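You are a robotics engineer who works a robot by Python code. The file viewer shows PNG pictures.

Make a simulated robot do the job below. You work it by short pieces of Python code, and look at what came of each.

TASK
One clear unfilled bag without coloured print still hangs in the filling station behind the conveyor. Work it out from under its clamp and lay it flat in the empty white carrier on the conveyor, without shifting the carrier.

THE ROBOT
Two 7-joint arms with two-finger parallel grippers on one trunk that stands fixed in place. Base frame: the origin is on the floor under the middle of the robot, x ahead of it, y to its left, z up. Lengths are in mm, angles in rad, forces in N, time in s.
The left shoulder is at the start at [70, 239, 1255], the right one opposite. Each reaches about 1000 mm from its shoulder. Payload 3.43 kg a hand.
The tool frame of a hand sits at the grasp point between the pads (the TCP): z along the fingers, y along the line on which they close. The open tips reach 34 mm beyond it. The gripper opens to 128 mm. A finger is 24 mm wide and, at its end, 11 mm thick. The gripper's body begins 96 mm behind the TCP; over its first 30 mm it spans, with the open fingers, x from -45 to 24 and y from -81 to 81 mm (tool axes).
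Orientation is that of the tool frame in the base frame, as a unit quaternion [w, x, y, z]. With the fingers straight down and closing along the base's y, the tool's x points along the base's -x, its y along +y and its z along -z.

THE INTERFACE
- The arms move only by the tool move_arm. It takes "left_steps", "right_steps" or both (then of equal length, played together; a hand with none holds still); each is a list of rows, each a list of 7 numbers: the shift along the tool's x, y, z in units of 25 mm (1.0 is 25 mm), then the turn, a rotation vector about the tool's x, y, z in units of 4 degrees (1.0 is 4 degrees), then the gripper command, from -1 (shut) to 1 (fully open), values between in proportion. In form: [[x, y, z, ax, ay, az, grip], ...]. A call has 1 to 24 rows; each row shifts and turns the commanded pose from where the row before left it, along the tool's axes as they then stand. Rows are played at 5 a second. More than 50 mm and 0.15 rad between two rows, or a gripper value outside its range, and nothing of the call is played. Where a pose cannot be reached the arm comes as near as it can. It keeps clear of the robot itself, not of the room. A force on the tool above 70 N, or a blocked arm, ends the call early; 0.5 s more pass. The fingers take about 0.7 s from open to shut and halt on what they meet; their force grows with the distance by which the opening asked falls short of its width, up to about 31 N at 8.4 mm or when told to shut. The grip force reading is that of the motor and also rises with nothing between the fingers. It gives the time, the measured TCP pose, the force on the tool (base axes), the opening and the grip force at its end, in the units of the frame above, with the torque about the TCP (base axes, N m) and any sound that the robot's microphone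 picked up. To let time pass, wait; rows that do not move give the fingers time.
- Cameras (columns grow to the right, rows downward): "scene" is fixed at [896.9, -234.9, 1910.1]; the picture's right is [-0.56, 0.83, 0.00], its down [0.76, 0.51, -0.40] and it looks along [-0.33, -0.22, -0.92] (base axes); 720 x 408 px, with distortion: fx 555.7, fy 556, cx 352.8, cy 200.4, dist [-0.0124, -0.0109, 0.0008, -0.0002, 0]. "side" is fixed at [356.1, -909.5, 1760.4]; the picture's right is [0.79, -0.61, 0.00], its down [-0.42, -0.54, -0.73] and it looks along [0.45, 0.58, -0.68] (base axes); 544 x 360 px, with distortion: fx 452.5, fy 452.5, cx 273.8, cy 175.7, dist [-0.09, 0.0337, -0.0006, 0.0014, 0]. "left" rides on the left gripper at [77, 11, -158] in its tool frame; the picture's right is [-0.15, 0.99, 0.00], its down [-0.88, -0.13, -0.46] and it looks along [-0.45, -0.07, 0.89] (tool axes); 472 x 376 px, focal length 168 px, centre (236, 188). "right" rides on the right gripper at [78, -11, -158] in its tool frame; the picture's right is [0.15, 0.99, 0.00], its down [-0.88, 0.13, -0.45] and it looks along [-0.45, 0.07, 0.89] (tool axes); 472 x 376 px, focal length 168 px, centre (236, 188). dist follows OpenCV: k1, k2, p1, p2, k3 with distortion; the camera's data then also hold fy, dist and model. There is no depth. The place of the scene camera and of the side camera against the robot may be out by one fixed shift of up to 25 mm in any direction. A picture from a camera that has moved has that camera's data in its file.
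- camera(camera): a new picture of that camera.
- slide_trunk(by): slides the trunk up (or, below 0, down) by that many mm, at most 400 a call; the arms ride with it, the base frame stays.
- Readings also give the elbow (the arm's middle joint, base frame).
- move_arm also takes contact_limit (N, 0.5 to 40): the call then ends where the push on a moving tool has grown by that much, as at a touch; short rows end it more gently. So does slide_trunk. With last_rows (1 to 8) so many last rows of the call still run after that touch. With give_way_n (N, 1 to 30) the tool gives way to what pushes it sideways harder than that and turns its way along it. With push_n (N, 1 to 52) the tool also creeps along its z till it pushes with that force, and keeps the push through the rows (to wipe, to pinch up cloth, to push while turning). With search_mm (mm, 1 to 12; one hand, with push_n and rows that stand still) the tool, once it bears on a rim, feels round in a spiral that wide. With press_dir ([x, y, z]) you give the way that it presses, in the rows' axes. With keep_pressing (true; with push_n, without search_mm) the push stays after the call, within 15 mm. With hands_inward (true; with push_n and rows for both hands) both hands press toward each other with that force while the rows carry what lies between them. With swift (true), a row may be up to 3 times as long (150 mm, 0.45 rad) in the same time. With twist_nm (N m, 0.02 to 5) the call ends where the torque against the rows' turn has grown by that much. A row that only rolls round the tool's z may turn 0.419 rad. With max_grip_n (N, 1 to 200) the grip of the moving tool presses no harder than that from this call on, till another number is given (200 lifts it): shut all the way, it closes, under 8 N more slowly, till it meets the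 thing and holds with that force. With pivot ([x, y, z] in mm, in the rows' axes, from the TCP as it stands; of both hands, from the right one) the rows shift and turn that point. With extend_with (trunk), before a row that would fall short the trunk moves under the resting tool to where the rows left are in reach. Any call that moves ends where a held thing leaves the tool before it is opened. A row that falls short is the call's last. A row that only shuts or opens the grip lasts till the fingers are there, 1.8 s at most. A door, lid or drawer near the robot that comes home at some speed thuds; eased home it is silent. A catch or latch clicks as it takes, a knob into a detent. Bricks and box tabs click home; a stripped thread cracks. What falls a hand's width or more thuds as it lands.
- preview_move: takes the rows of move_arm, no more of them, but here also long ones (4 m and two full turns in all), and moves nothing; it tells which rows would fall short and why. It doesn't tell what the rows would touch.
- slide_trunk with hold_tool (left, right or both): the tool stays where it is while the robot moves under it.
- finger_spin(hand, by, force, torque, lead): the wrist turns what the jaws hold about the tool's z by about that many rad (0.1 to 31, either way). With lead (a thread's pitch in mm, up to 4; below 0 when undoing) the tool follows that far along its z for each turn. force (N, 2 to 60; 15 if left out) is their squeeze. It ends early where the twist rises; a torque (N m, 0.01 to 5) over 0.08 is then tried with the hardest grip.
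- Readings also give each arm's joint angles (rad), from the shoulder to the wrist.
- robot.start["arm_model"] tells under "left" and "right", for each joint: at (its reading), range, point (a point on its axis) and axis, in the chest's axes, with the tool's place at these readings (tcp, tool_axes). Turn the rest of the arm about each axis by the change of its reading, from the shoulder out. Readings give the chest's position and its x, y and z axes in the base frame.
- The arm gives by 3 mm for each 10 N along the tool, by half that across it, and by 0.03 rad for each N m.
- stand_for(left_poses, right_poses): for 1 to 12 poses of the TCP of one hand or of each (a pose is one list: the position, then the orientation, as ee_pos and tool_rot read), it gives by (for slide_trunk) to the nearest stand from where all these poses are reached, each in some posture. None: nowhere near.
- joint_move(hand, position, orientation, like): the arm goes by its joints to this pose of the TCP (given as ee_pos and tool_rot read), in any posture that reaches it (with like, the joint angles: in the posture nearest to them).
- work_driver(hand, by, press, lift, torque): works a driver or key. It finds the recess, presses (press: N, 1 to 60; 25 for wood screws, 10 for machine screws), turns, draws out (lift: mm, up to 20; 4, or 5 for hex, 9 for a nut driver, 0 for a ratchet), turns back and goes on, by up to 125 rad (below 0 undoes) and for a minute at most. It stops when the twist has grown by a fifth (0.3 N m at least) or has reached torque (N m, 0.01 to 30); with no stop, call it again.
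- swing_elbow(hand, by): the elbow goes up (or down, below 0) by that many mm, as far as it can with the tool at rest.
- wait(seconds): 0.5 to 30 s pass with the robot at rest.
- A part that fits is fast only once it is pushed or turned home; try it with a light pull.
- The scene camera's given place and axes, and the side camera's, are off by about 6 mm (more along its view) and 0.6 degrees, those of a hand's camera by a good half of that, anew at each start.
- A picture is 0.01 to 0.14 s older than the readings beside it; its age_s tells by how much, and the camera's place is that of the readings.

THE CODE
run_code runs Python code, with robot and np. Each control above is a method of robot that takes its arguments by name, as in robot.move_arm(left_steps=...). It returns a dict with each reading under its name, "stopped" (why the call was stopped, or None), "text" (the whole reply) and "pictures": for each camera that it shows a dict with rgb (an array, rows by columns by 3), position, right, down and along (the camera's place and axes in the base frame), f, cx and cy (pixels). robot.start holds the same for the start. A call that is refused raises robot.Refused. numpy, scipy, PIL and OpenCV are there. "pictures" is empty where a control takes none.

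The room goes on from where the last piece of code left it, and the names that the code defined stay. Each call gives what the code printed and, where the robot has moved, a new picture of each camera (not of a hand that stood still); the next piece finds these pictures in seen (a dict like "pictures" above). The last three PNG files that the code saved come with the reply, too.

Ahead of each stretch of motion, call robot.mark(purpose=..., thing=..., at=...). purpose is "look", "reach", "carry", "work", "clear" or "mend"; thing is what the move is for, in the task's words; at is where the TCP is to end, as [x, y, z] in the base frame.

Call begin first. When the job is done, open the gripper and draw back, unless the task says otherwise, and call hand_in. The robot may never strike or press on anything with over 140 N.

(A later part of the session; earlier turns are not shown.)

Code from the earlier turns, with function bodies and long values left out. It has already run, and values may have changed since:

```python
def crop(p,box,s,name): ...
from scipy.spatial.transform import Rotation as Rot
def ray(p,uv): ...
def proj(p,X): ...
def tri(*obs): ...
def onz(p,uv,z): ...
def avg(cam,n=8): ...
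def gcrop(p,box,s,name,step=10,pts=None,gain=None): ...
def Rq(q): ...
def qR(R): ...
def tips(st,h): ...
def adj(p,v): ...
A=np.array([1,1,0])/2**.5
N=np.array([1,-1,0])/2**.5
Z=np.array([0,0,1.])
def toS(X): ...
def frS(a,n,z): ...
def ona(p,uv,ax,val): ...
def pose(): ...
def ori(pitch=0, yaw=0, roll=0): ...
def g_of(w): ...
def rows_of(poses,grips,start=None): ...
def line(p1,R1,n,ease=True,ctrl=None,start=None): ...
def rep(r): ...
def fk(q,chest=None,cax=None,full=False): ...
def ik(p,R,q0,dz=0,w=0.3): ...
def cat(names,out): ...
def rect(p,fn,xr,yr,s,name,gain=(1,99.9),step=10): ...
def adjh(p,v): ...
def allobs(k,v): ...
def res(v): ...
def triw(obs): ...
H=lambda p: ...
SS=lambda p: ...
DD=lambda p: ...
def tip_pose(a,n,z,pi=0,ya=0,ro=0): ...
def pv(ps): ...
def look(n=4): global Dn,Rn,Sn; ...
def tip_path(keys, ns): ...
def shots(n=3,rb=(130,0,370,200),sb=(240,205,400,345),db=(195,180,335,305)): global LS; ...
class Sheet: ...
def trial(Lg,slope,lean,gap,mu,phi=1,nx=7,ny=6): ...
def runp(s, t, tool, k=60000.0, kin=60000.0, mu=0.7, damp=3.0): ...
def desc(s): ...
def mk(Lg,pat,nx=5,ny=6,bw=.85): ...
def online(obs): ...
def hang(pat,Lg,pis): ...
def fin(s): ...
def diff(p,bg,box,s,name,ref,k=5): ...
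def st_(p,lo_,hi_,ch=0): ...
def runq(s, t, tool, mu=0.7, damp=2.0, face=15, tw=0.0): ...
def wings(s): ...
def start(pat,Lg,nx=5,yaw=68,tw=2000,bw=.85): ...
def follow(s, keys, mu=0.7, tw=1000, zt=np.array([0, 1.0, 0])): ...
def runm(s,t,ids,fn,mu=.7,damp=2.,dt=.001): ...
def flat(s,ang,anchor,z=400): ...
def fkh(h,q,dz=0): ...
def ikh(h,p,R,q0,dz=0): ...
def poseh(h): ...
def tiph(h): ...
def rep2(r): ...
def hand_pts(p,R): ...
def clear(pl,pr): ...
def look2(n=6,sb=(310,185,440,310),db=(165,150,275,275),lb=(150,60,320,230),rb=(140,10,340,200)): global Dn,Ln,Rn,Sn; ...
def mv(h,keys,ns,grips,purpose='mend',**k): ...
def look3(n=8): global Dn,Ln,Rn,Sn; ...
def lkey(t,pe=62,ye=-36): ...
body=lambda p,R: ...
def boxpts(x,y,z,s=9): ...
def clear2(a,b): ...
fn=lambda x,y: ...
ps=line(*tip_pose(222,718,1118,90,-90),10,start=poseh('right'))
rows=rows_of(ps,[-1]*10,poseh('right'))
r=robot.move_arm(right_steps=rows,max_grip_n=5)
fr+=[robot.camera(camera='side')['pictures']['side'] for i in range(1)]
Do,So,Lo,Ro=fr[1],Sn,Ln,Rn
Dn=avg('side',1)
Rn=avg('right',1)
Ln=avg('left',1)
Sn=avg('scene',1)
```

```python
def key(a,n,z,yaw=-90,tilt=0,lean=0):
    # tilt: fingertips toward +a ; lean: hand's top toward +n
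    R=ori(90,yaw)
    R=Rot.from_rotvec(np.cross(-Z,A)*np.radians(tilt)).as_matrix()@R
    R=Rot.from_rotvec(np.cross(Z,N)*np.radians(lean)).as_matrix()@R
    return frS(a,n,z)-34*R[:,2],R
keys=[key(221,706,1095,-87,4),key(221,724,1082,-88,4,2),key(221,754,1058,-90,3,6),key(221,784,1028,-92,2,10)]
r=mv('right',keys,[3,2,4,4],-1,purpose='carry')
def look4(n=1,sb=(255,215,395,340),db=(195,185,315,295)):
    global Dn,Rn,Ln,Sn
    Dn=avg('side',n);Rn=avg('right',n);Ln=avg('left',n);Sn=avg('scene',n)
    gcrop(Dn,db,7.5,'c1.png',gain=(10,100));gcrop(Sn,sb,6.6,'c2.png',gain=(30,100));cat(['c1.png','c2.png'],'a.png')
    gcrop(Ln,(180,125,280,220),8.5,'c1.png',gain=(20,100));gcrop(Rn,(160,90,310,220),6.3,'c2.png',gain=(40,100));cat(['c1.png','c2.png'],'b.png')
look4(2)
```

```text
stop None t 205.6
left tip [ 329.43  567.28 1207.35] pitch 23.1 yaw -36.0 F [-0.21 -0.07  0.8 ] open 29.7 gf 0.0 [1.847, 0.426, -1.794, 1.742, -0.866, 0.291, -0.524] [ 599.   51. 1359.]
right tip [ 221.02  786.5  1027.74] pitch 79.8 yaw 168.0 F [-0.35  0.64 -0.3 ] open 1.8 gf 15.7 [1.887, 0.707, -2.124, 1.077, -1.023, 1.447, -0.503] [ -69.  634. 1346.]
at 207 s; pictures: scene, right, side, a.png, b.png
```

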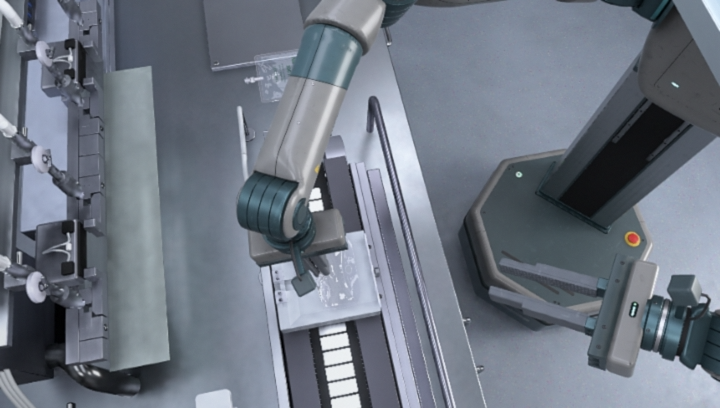

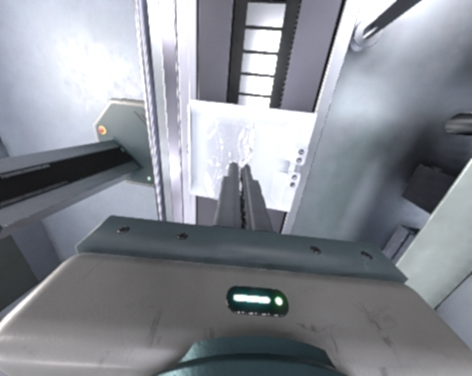

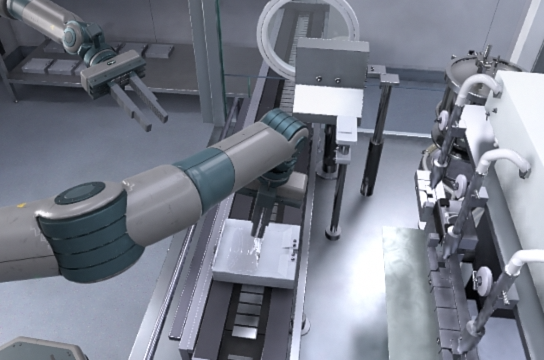

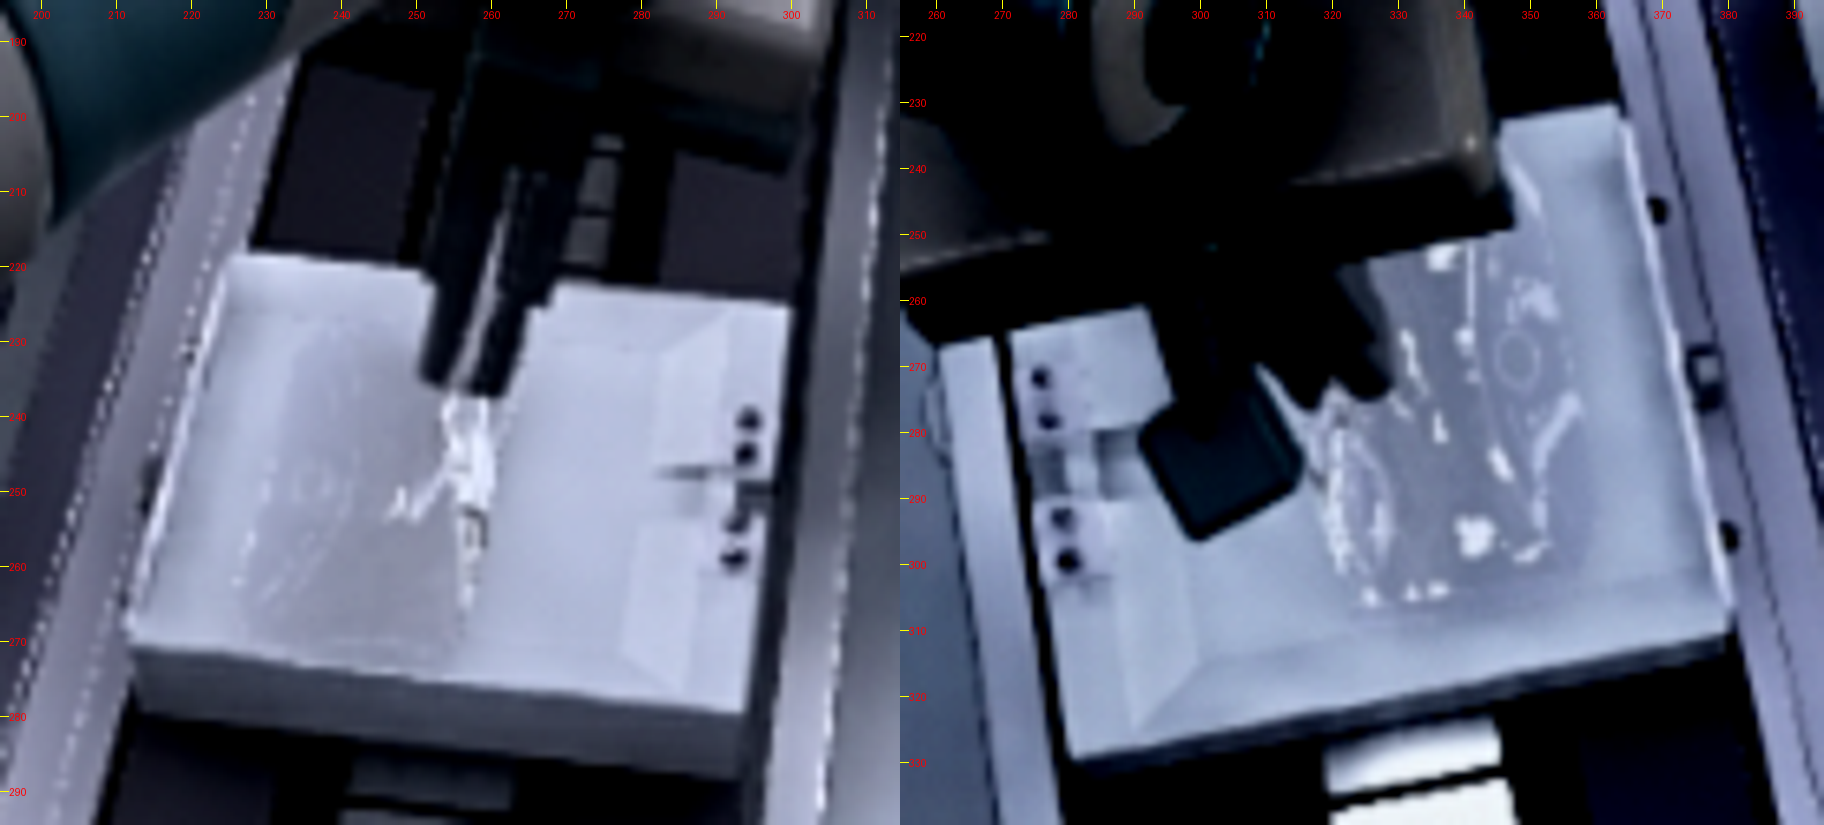

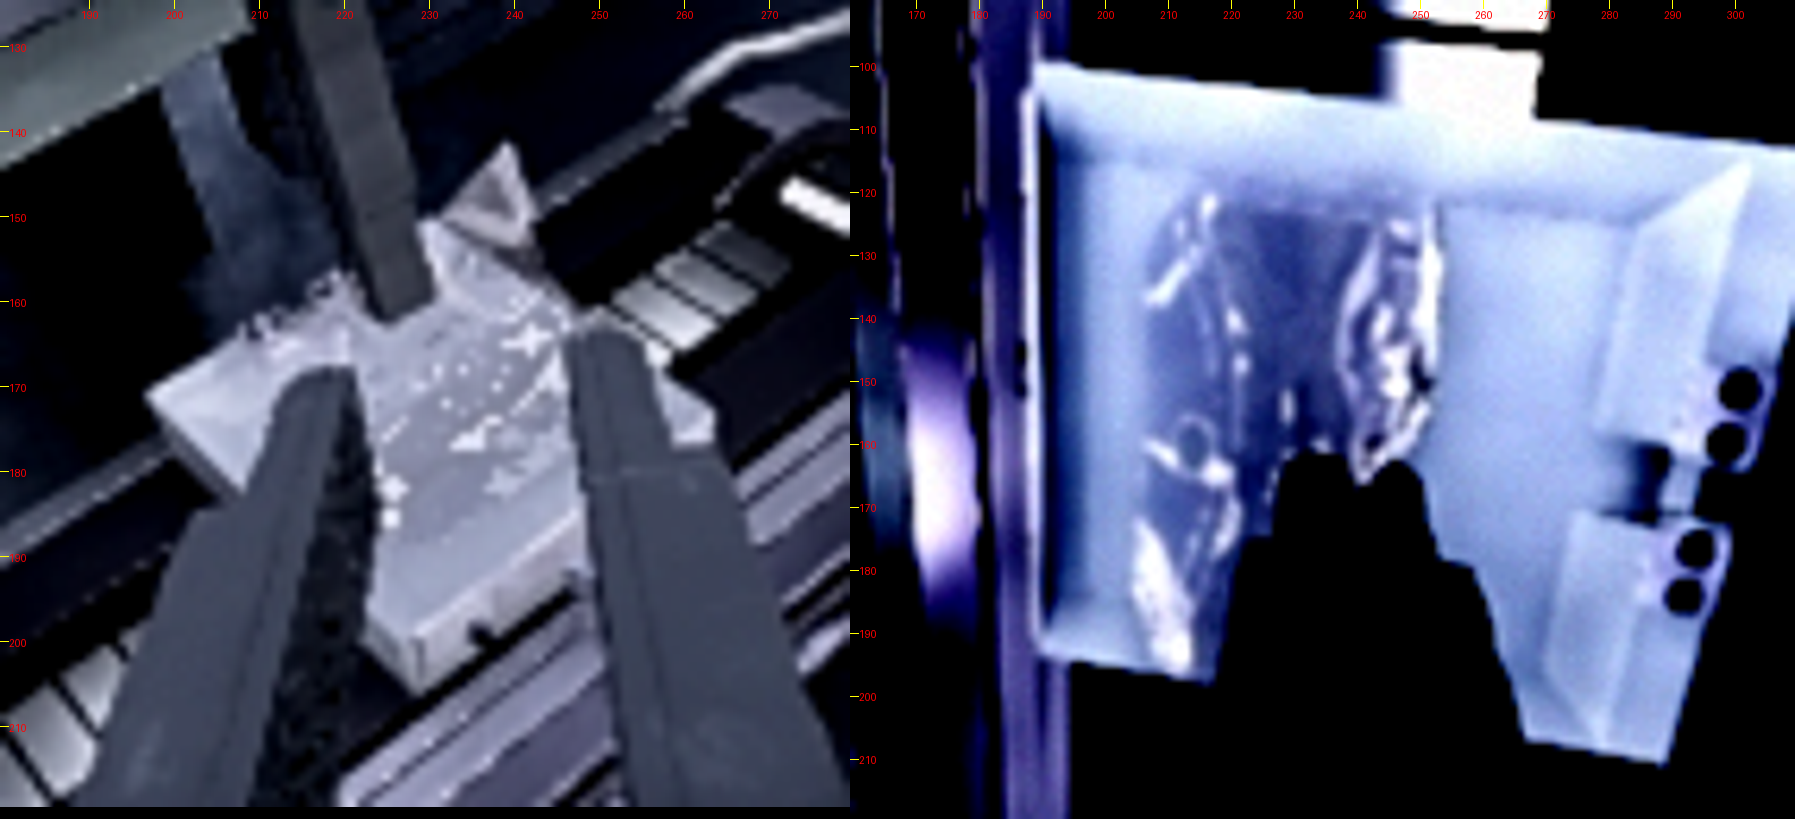

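```python
X,e=triw([(SS(Sn),(348,269)),(H(Rn),(214,159)),(DD(Dn),(236,249.5))]);print('hole',toS(X),e)
X,e=triw([(SS(Sn),(348,269)),(DD(Dn),(236,249.5))]);print('hole',toS(X),e)
X,e=triw([(Ln,(239,141)),(DD(Dn),(247,253))]);print('top -a',toS(X),e)
look4(3)
fz=lambda x,y:x*N+y*A+970*Z
rect(SS(Sn),fz,(690,890),(310,130),4.5,'c1.png',gain=(35,99.9));rect(H(Rn),fz,(690,890),(310,130),4.5,'c2.png',gain=(40,99.9));cat(['c1.png','c2.png'],'c.png')
```

```text
hole [215.49 739.62 971.65] [array([0.7, 1.1]), array([0.3, 1.3]), array([ 0.1, -0.1])]
hole [213.78 740.26 973.53] [array([ 0.1, -0. ]), array([0.2, 0. ])]
top -a [ 151.18  782.22 1054.26] [array([4.6, 1.3]), array([ 2.3, -1.8])]
at 213 s; pictures: a.png, b.png, c.png
```

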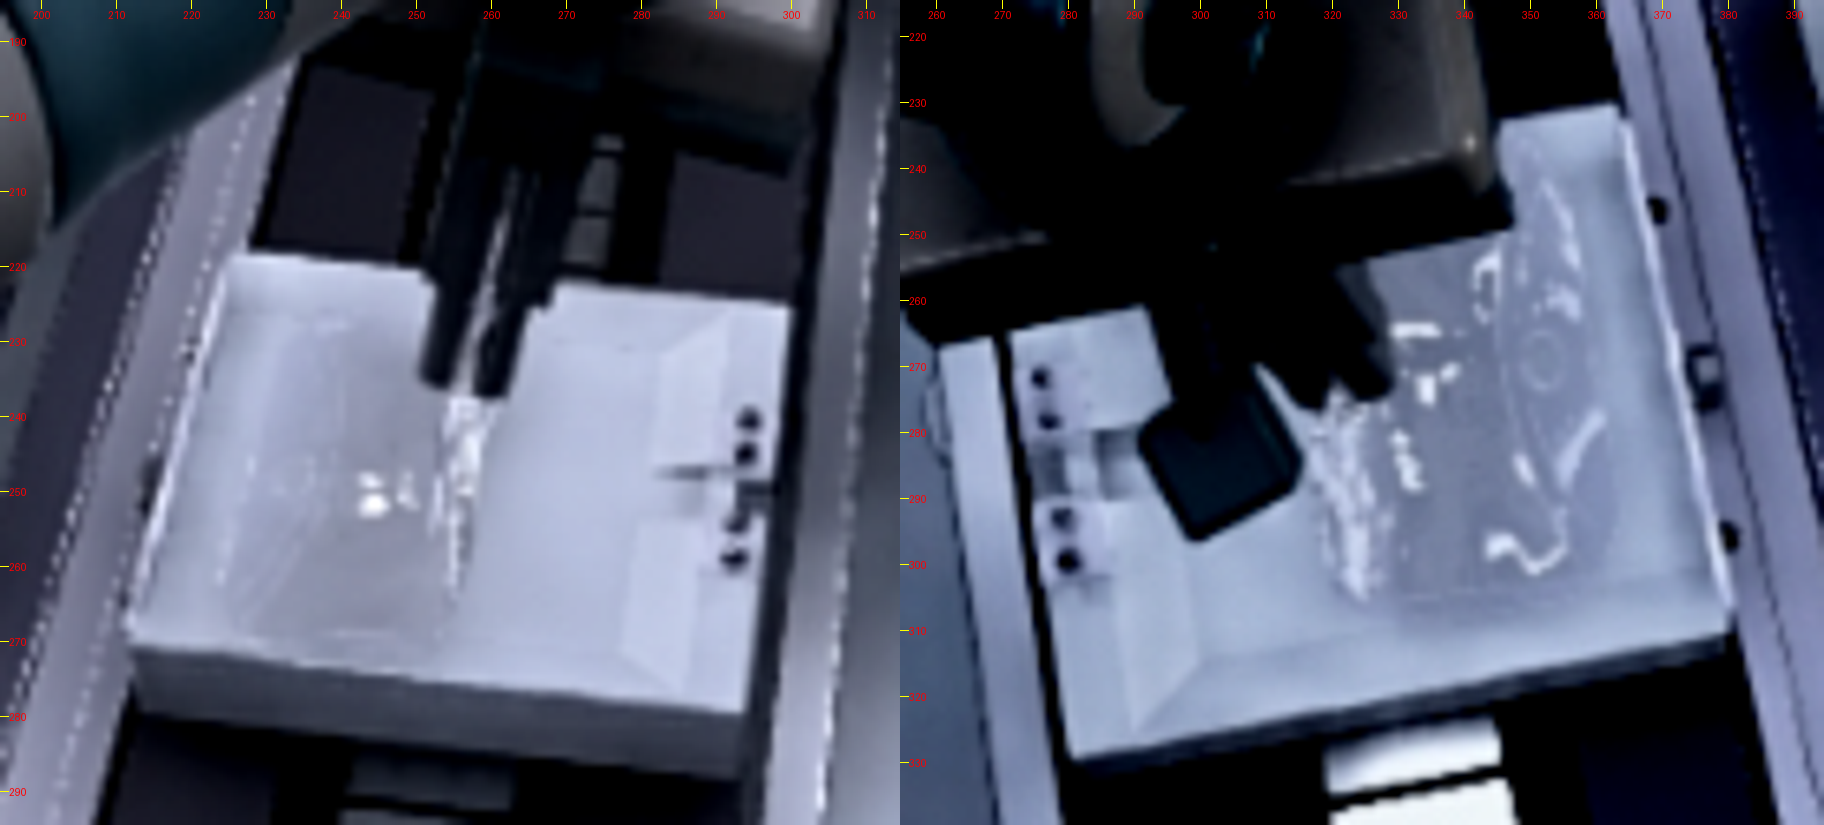

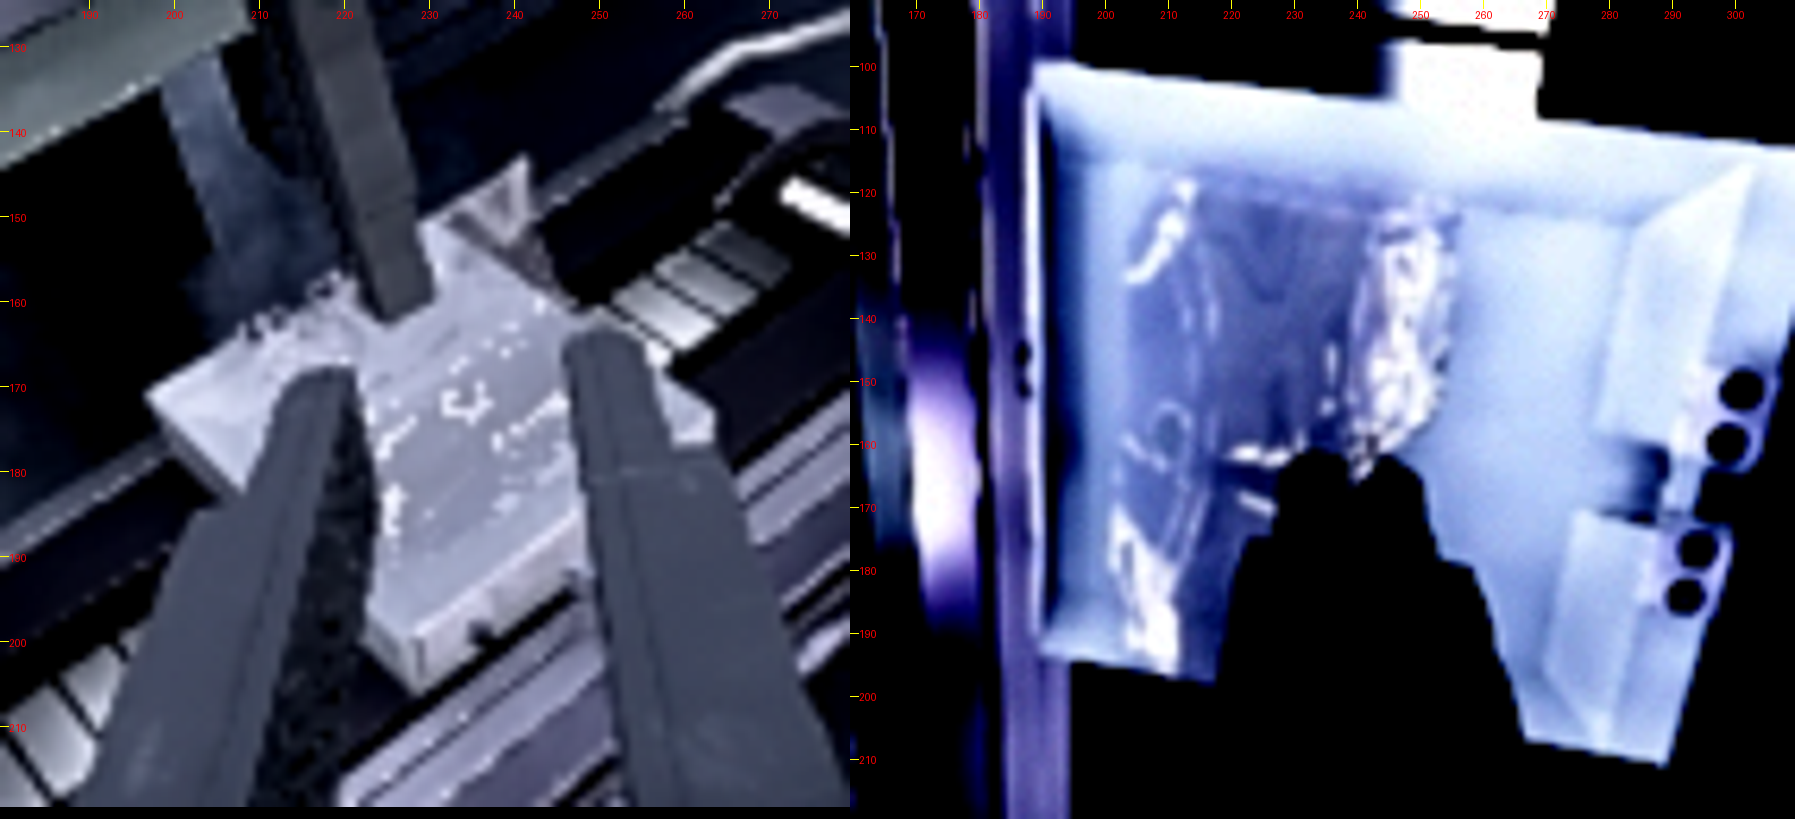

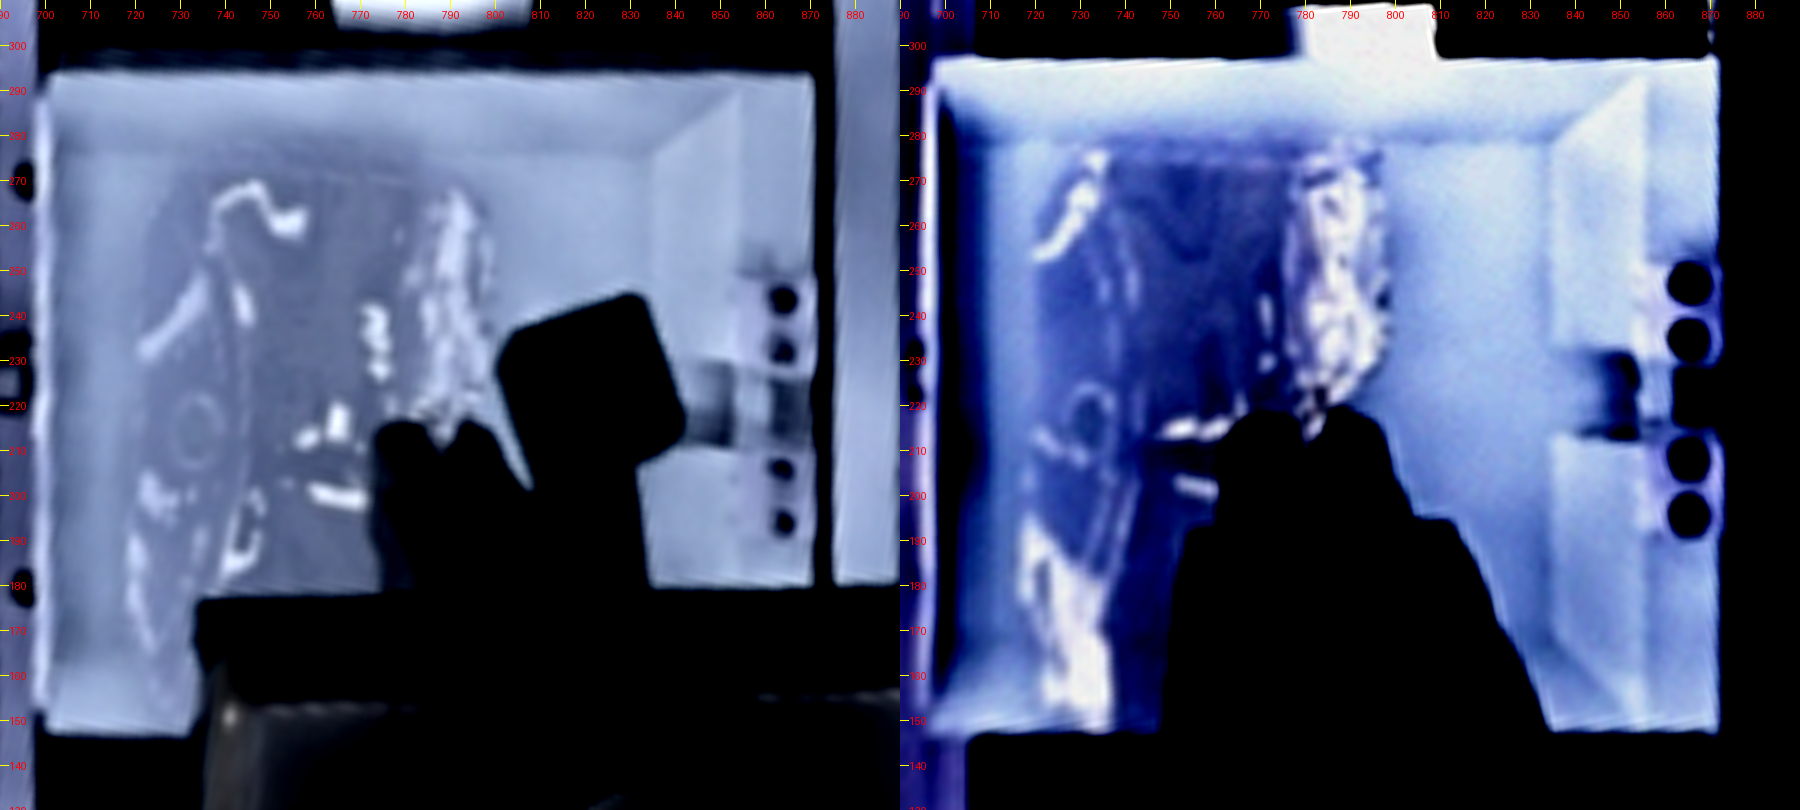

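```python
keys=[key(226,810,1005,-91,1,13),key(229,829,989,-90,0,15)]
r=mv('right',keys,[3,3],-1,purpose='carry',contact_limit=4)
look4(2)
rect(SS(Sn),fz,(690,890),(310,130),4.5,'c1.png',gain=(35,99.9));rect(H(Rn),fz,(690,890),(310,130),4.5,'c2.png',gain=(40,99.9));cat(['c1.png','c2.png'],'c.png')
```

```text
stop None t 220.6
left tip [ 329.57  567.   1207.55] pitch 23.1 yaw -36.0 F [-0.57  0.   -0.2 ] open 29.7 gf 0.0 [1.847, 0.426, -1.794, 1.742, -0.866, 0.291, -0.524] [ 599.   51. 1359.]
right tip [229.16 829.28 988.32] pitch 75.3 yaw -179.5 F [ 0.28 -0.42 -0.3 ] open 1.8 gf 16.3 [1.684, 0.51, -2.077, 0.511, -0.958, 1.634, -0.846] [  27.  626. 1286.]
at 222 s; pictures: scene, right, side, a.png, b.png, c.png
```

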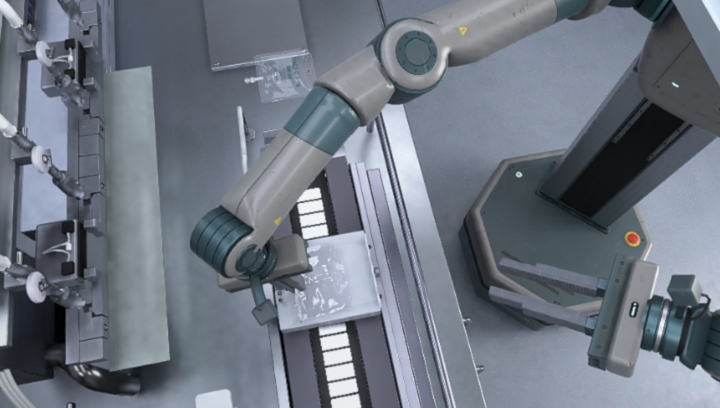

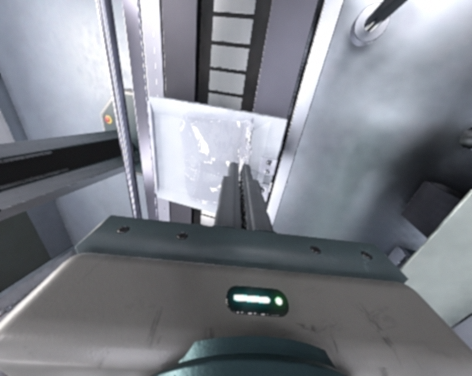

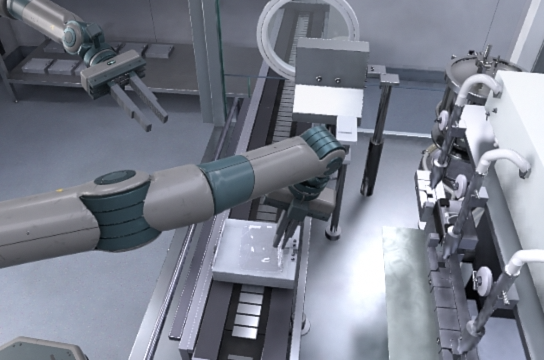

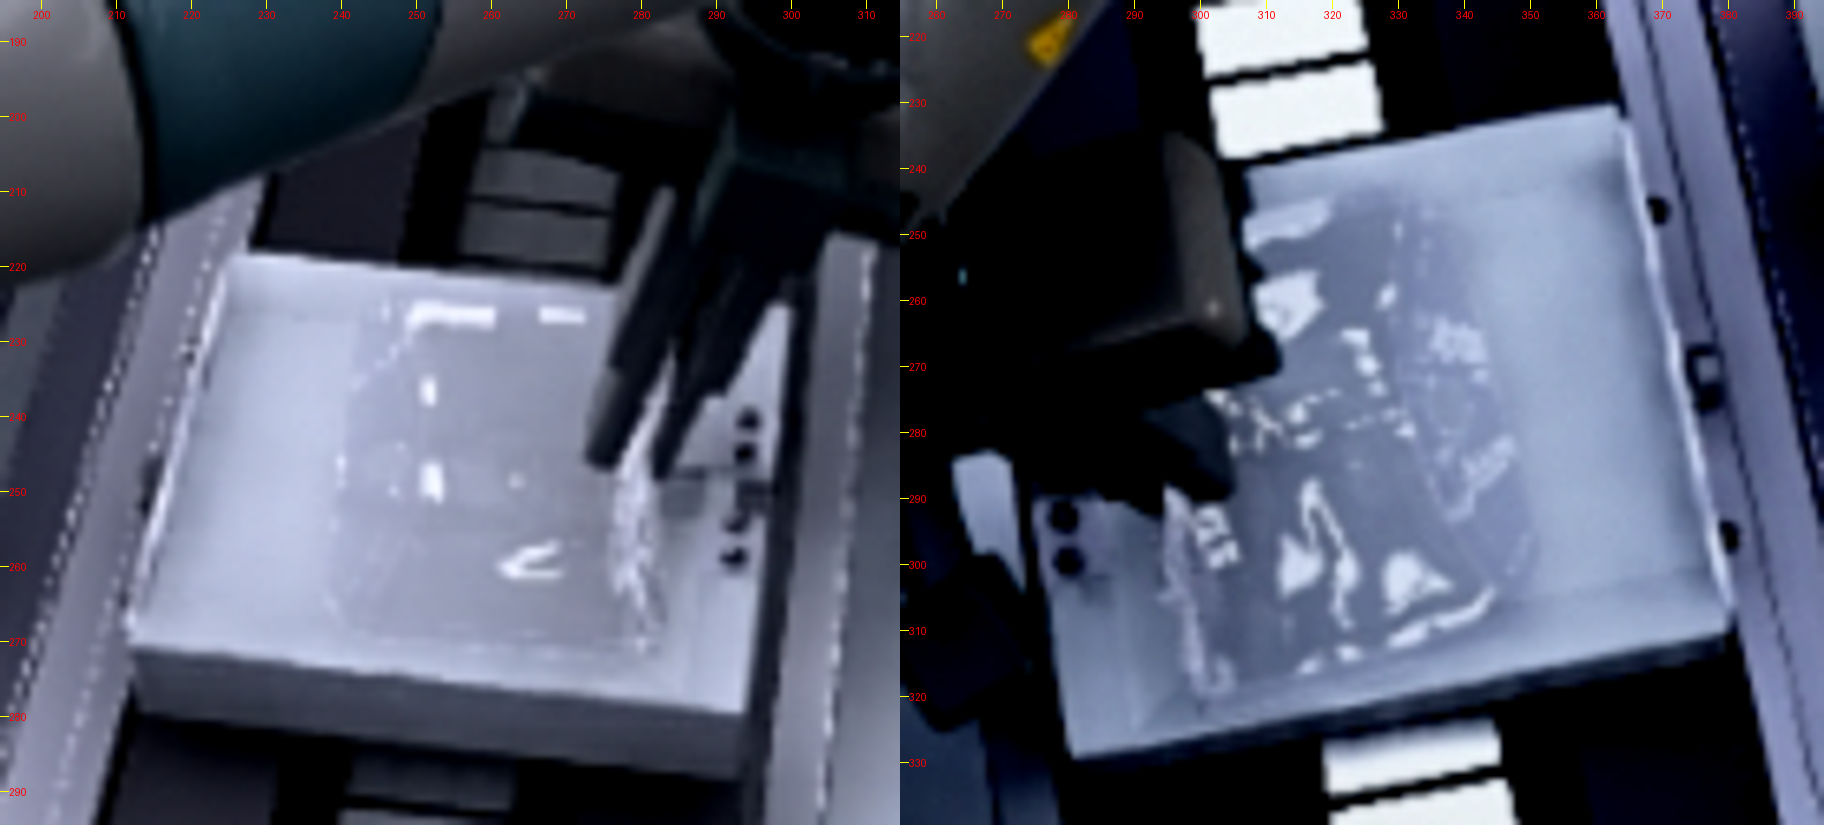

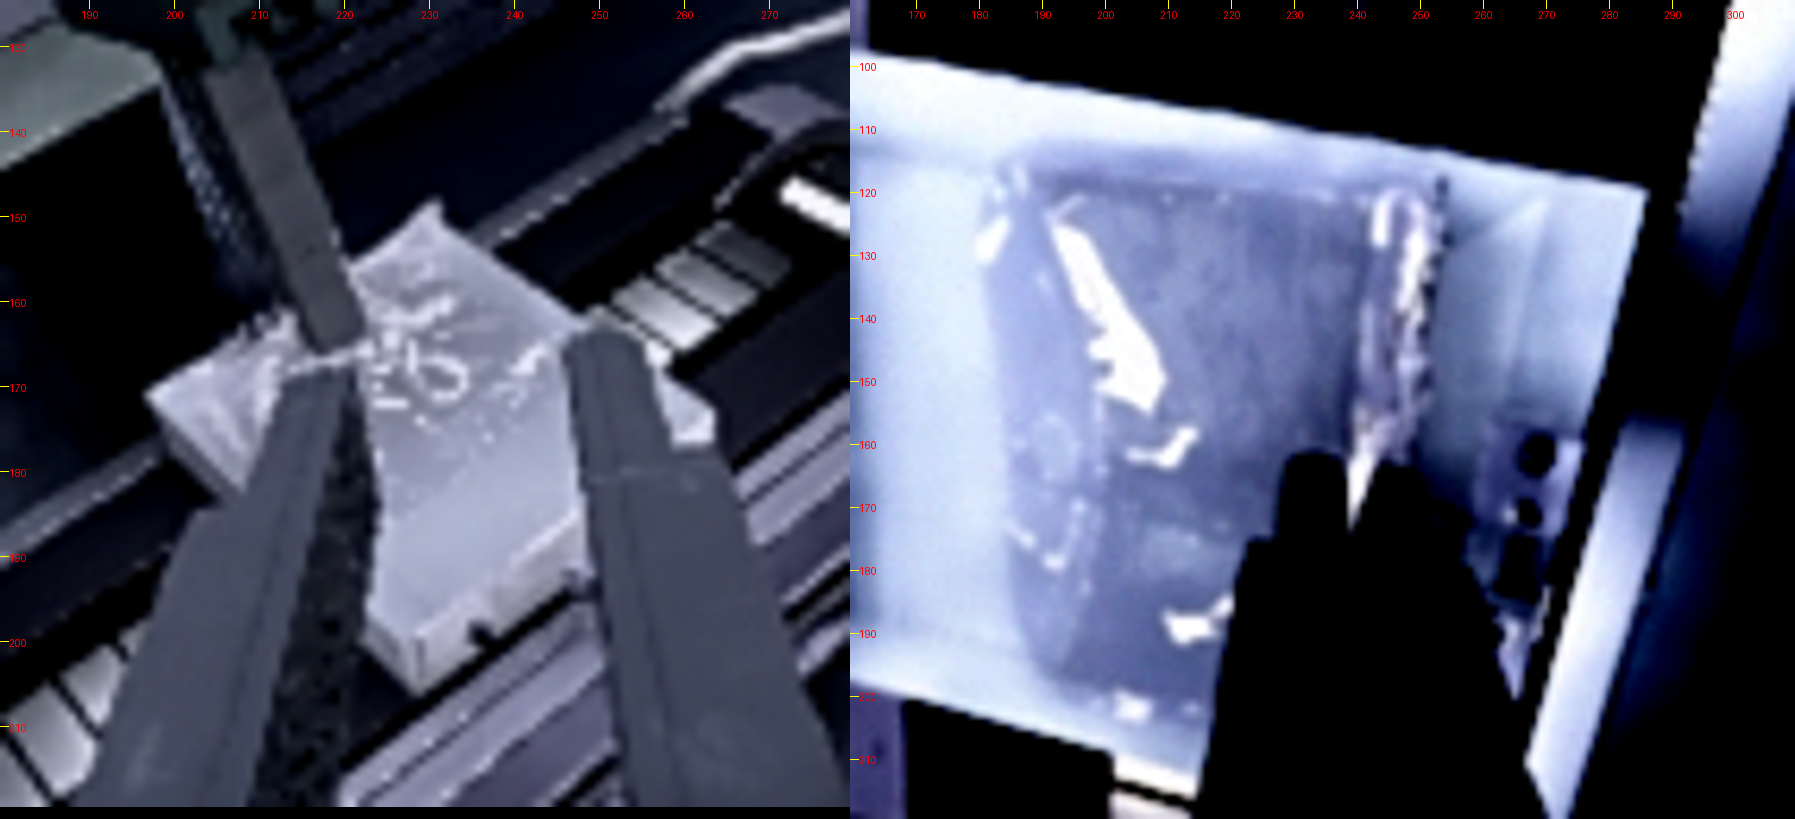

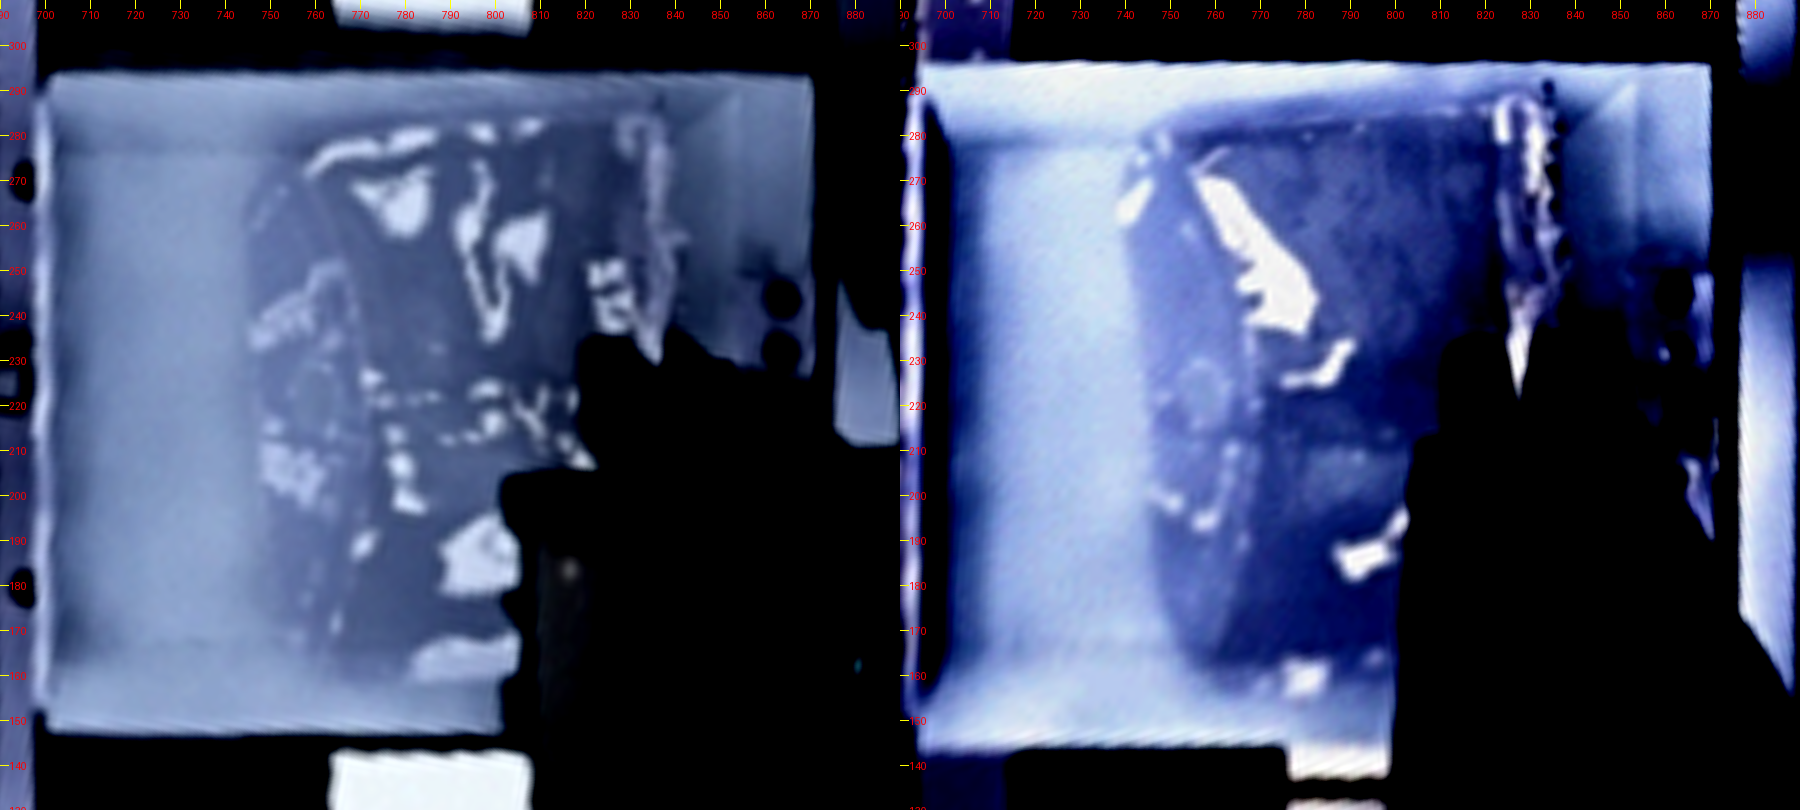

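```python
keys=[key(227,800,990,-90,0,22)]
r=mv('right',keys,[6],-1,purpose='carry',contact_limit=4)
look4(2)
rect(SS(Sn),fz,(690,890),(310,130),4.5,'c1.png',gain=(35,99.9));rect(H(Rn),fz,(690,890),(310,130),4.5,'c2.png',gain=(40,99.9));cat(['c1.png','c2.png'],'c.png')
```

```text
stop None t 228.2
left tip [ 329.43  567.   1207.55] pitch 23.1 yaw -36.0 F [-0.78 -0.64 -0.2 ] open 29.7 gf 0.1 [1.847, 0.426, -1.794, 1.742, -0.866, 0.291, -0.524] [ 599.   51. 1359.]
right tip [226.24 799.89 991.72] pitch 67.8 yaw -179.2 F [-0.42  0.71  0.7 ] open 1.8 gf 16.5 [1.655, 0.499, -2.04, 0.461, -0.902, 1.745, -0.86] [  32.  624. 1271.]
at 230 s; pictures: scene, right, side, a.png, b.png, c.png
```

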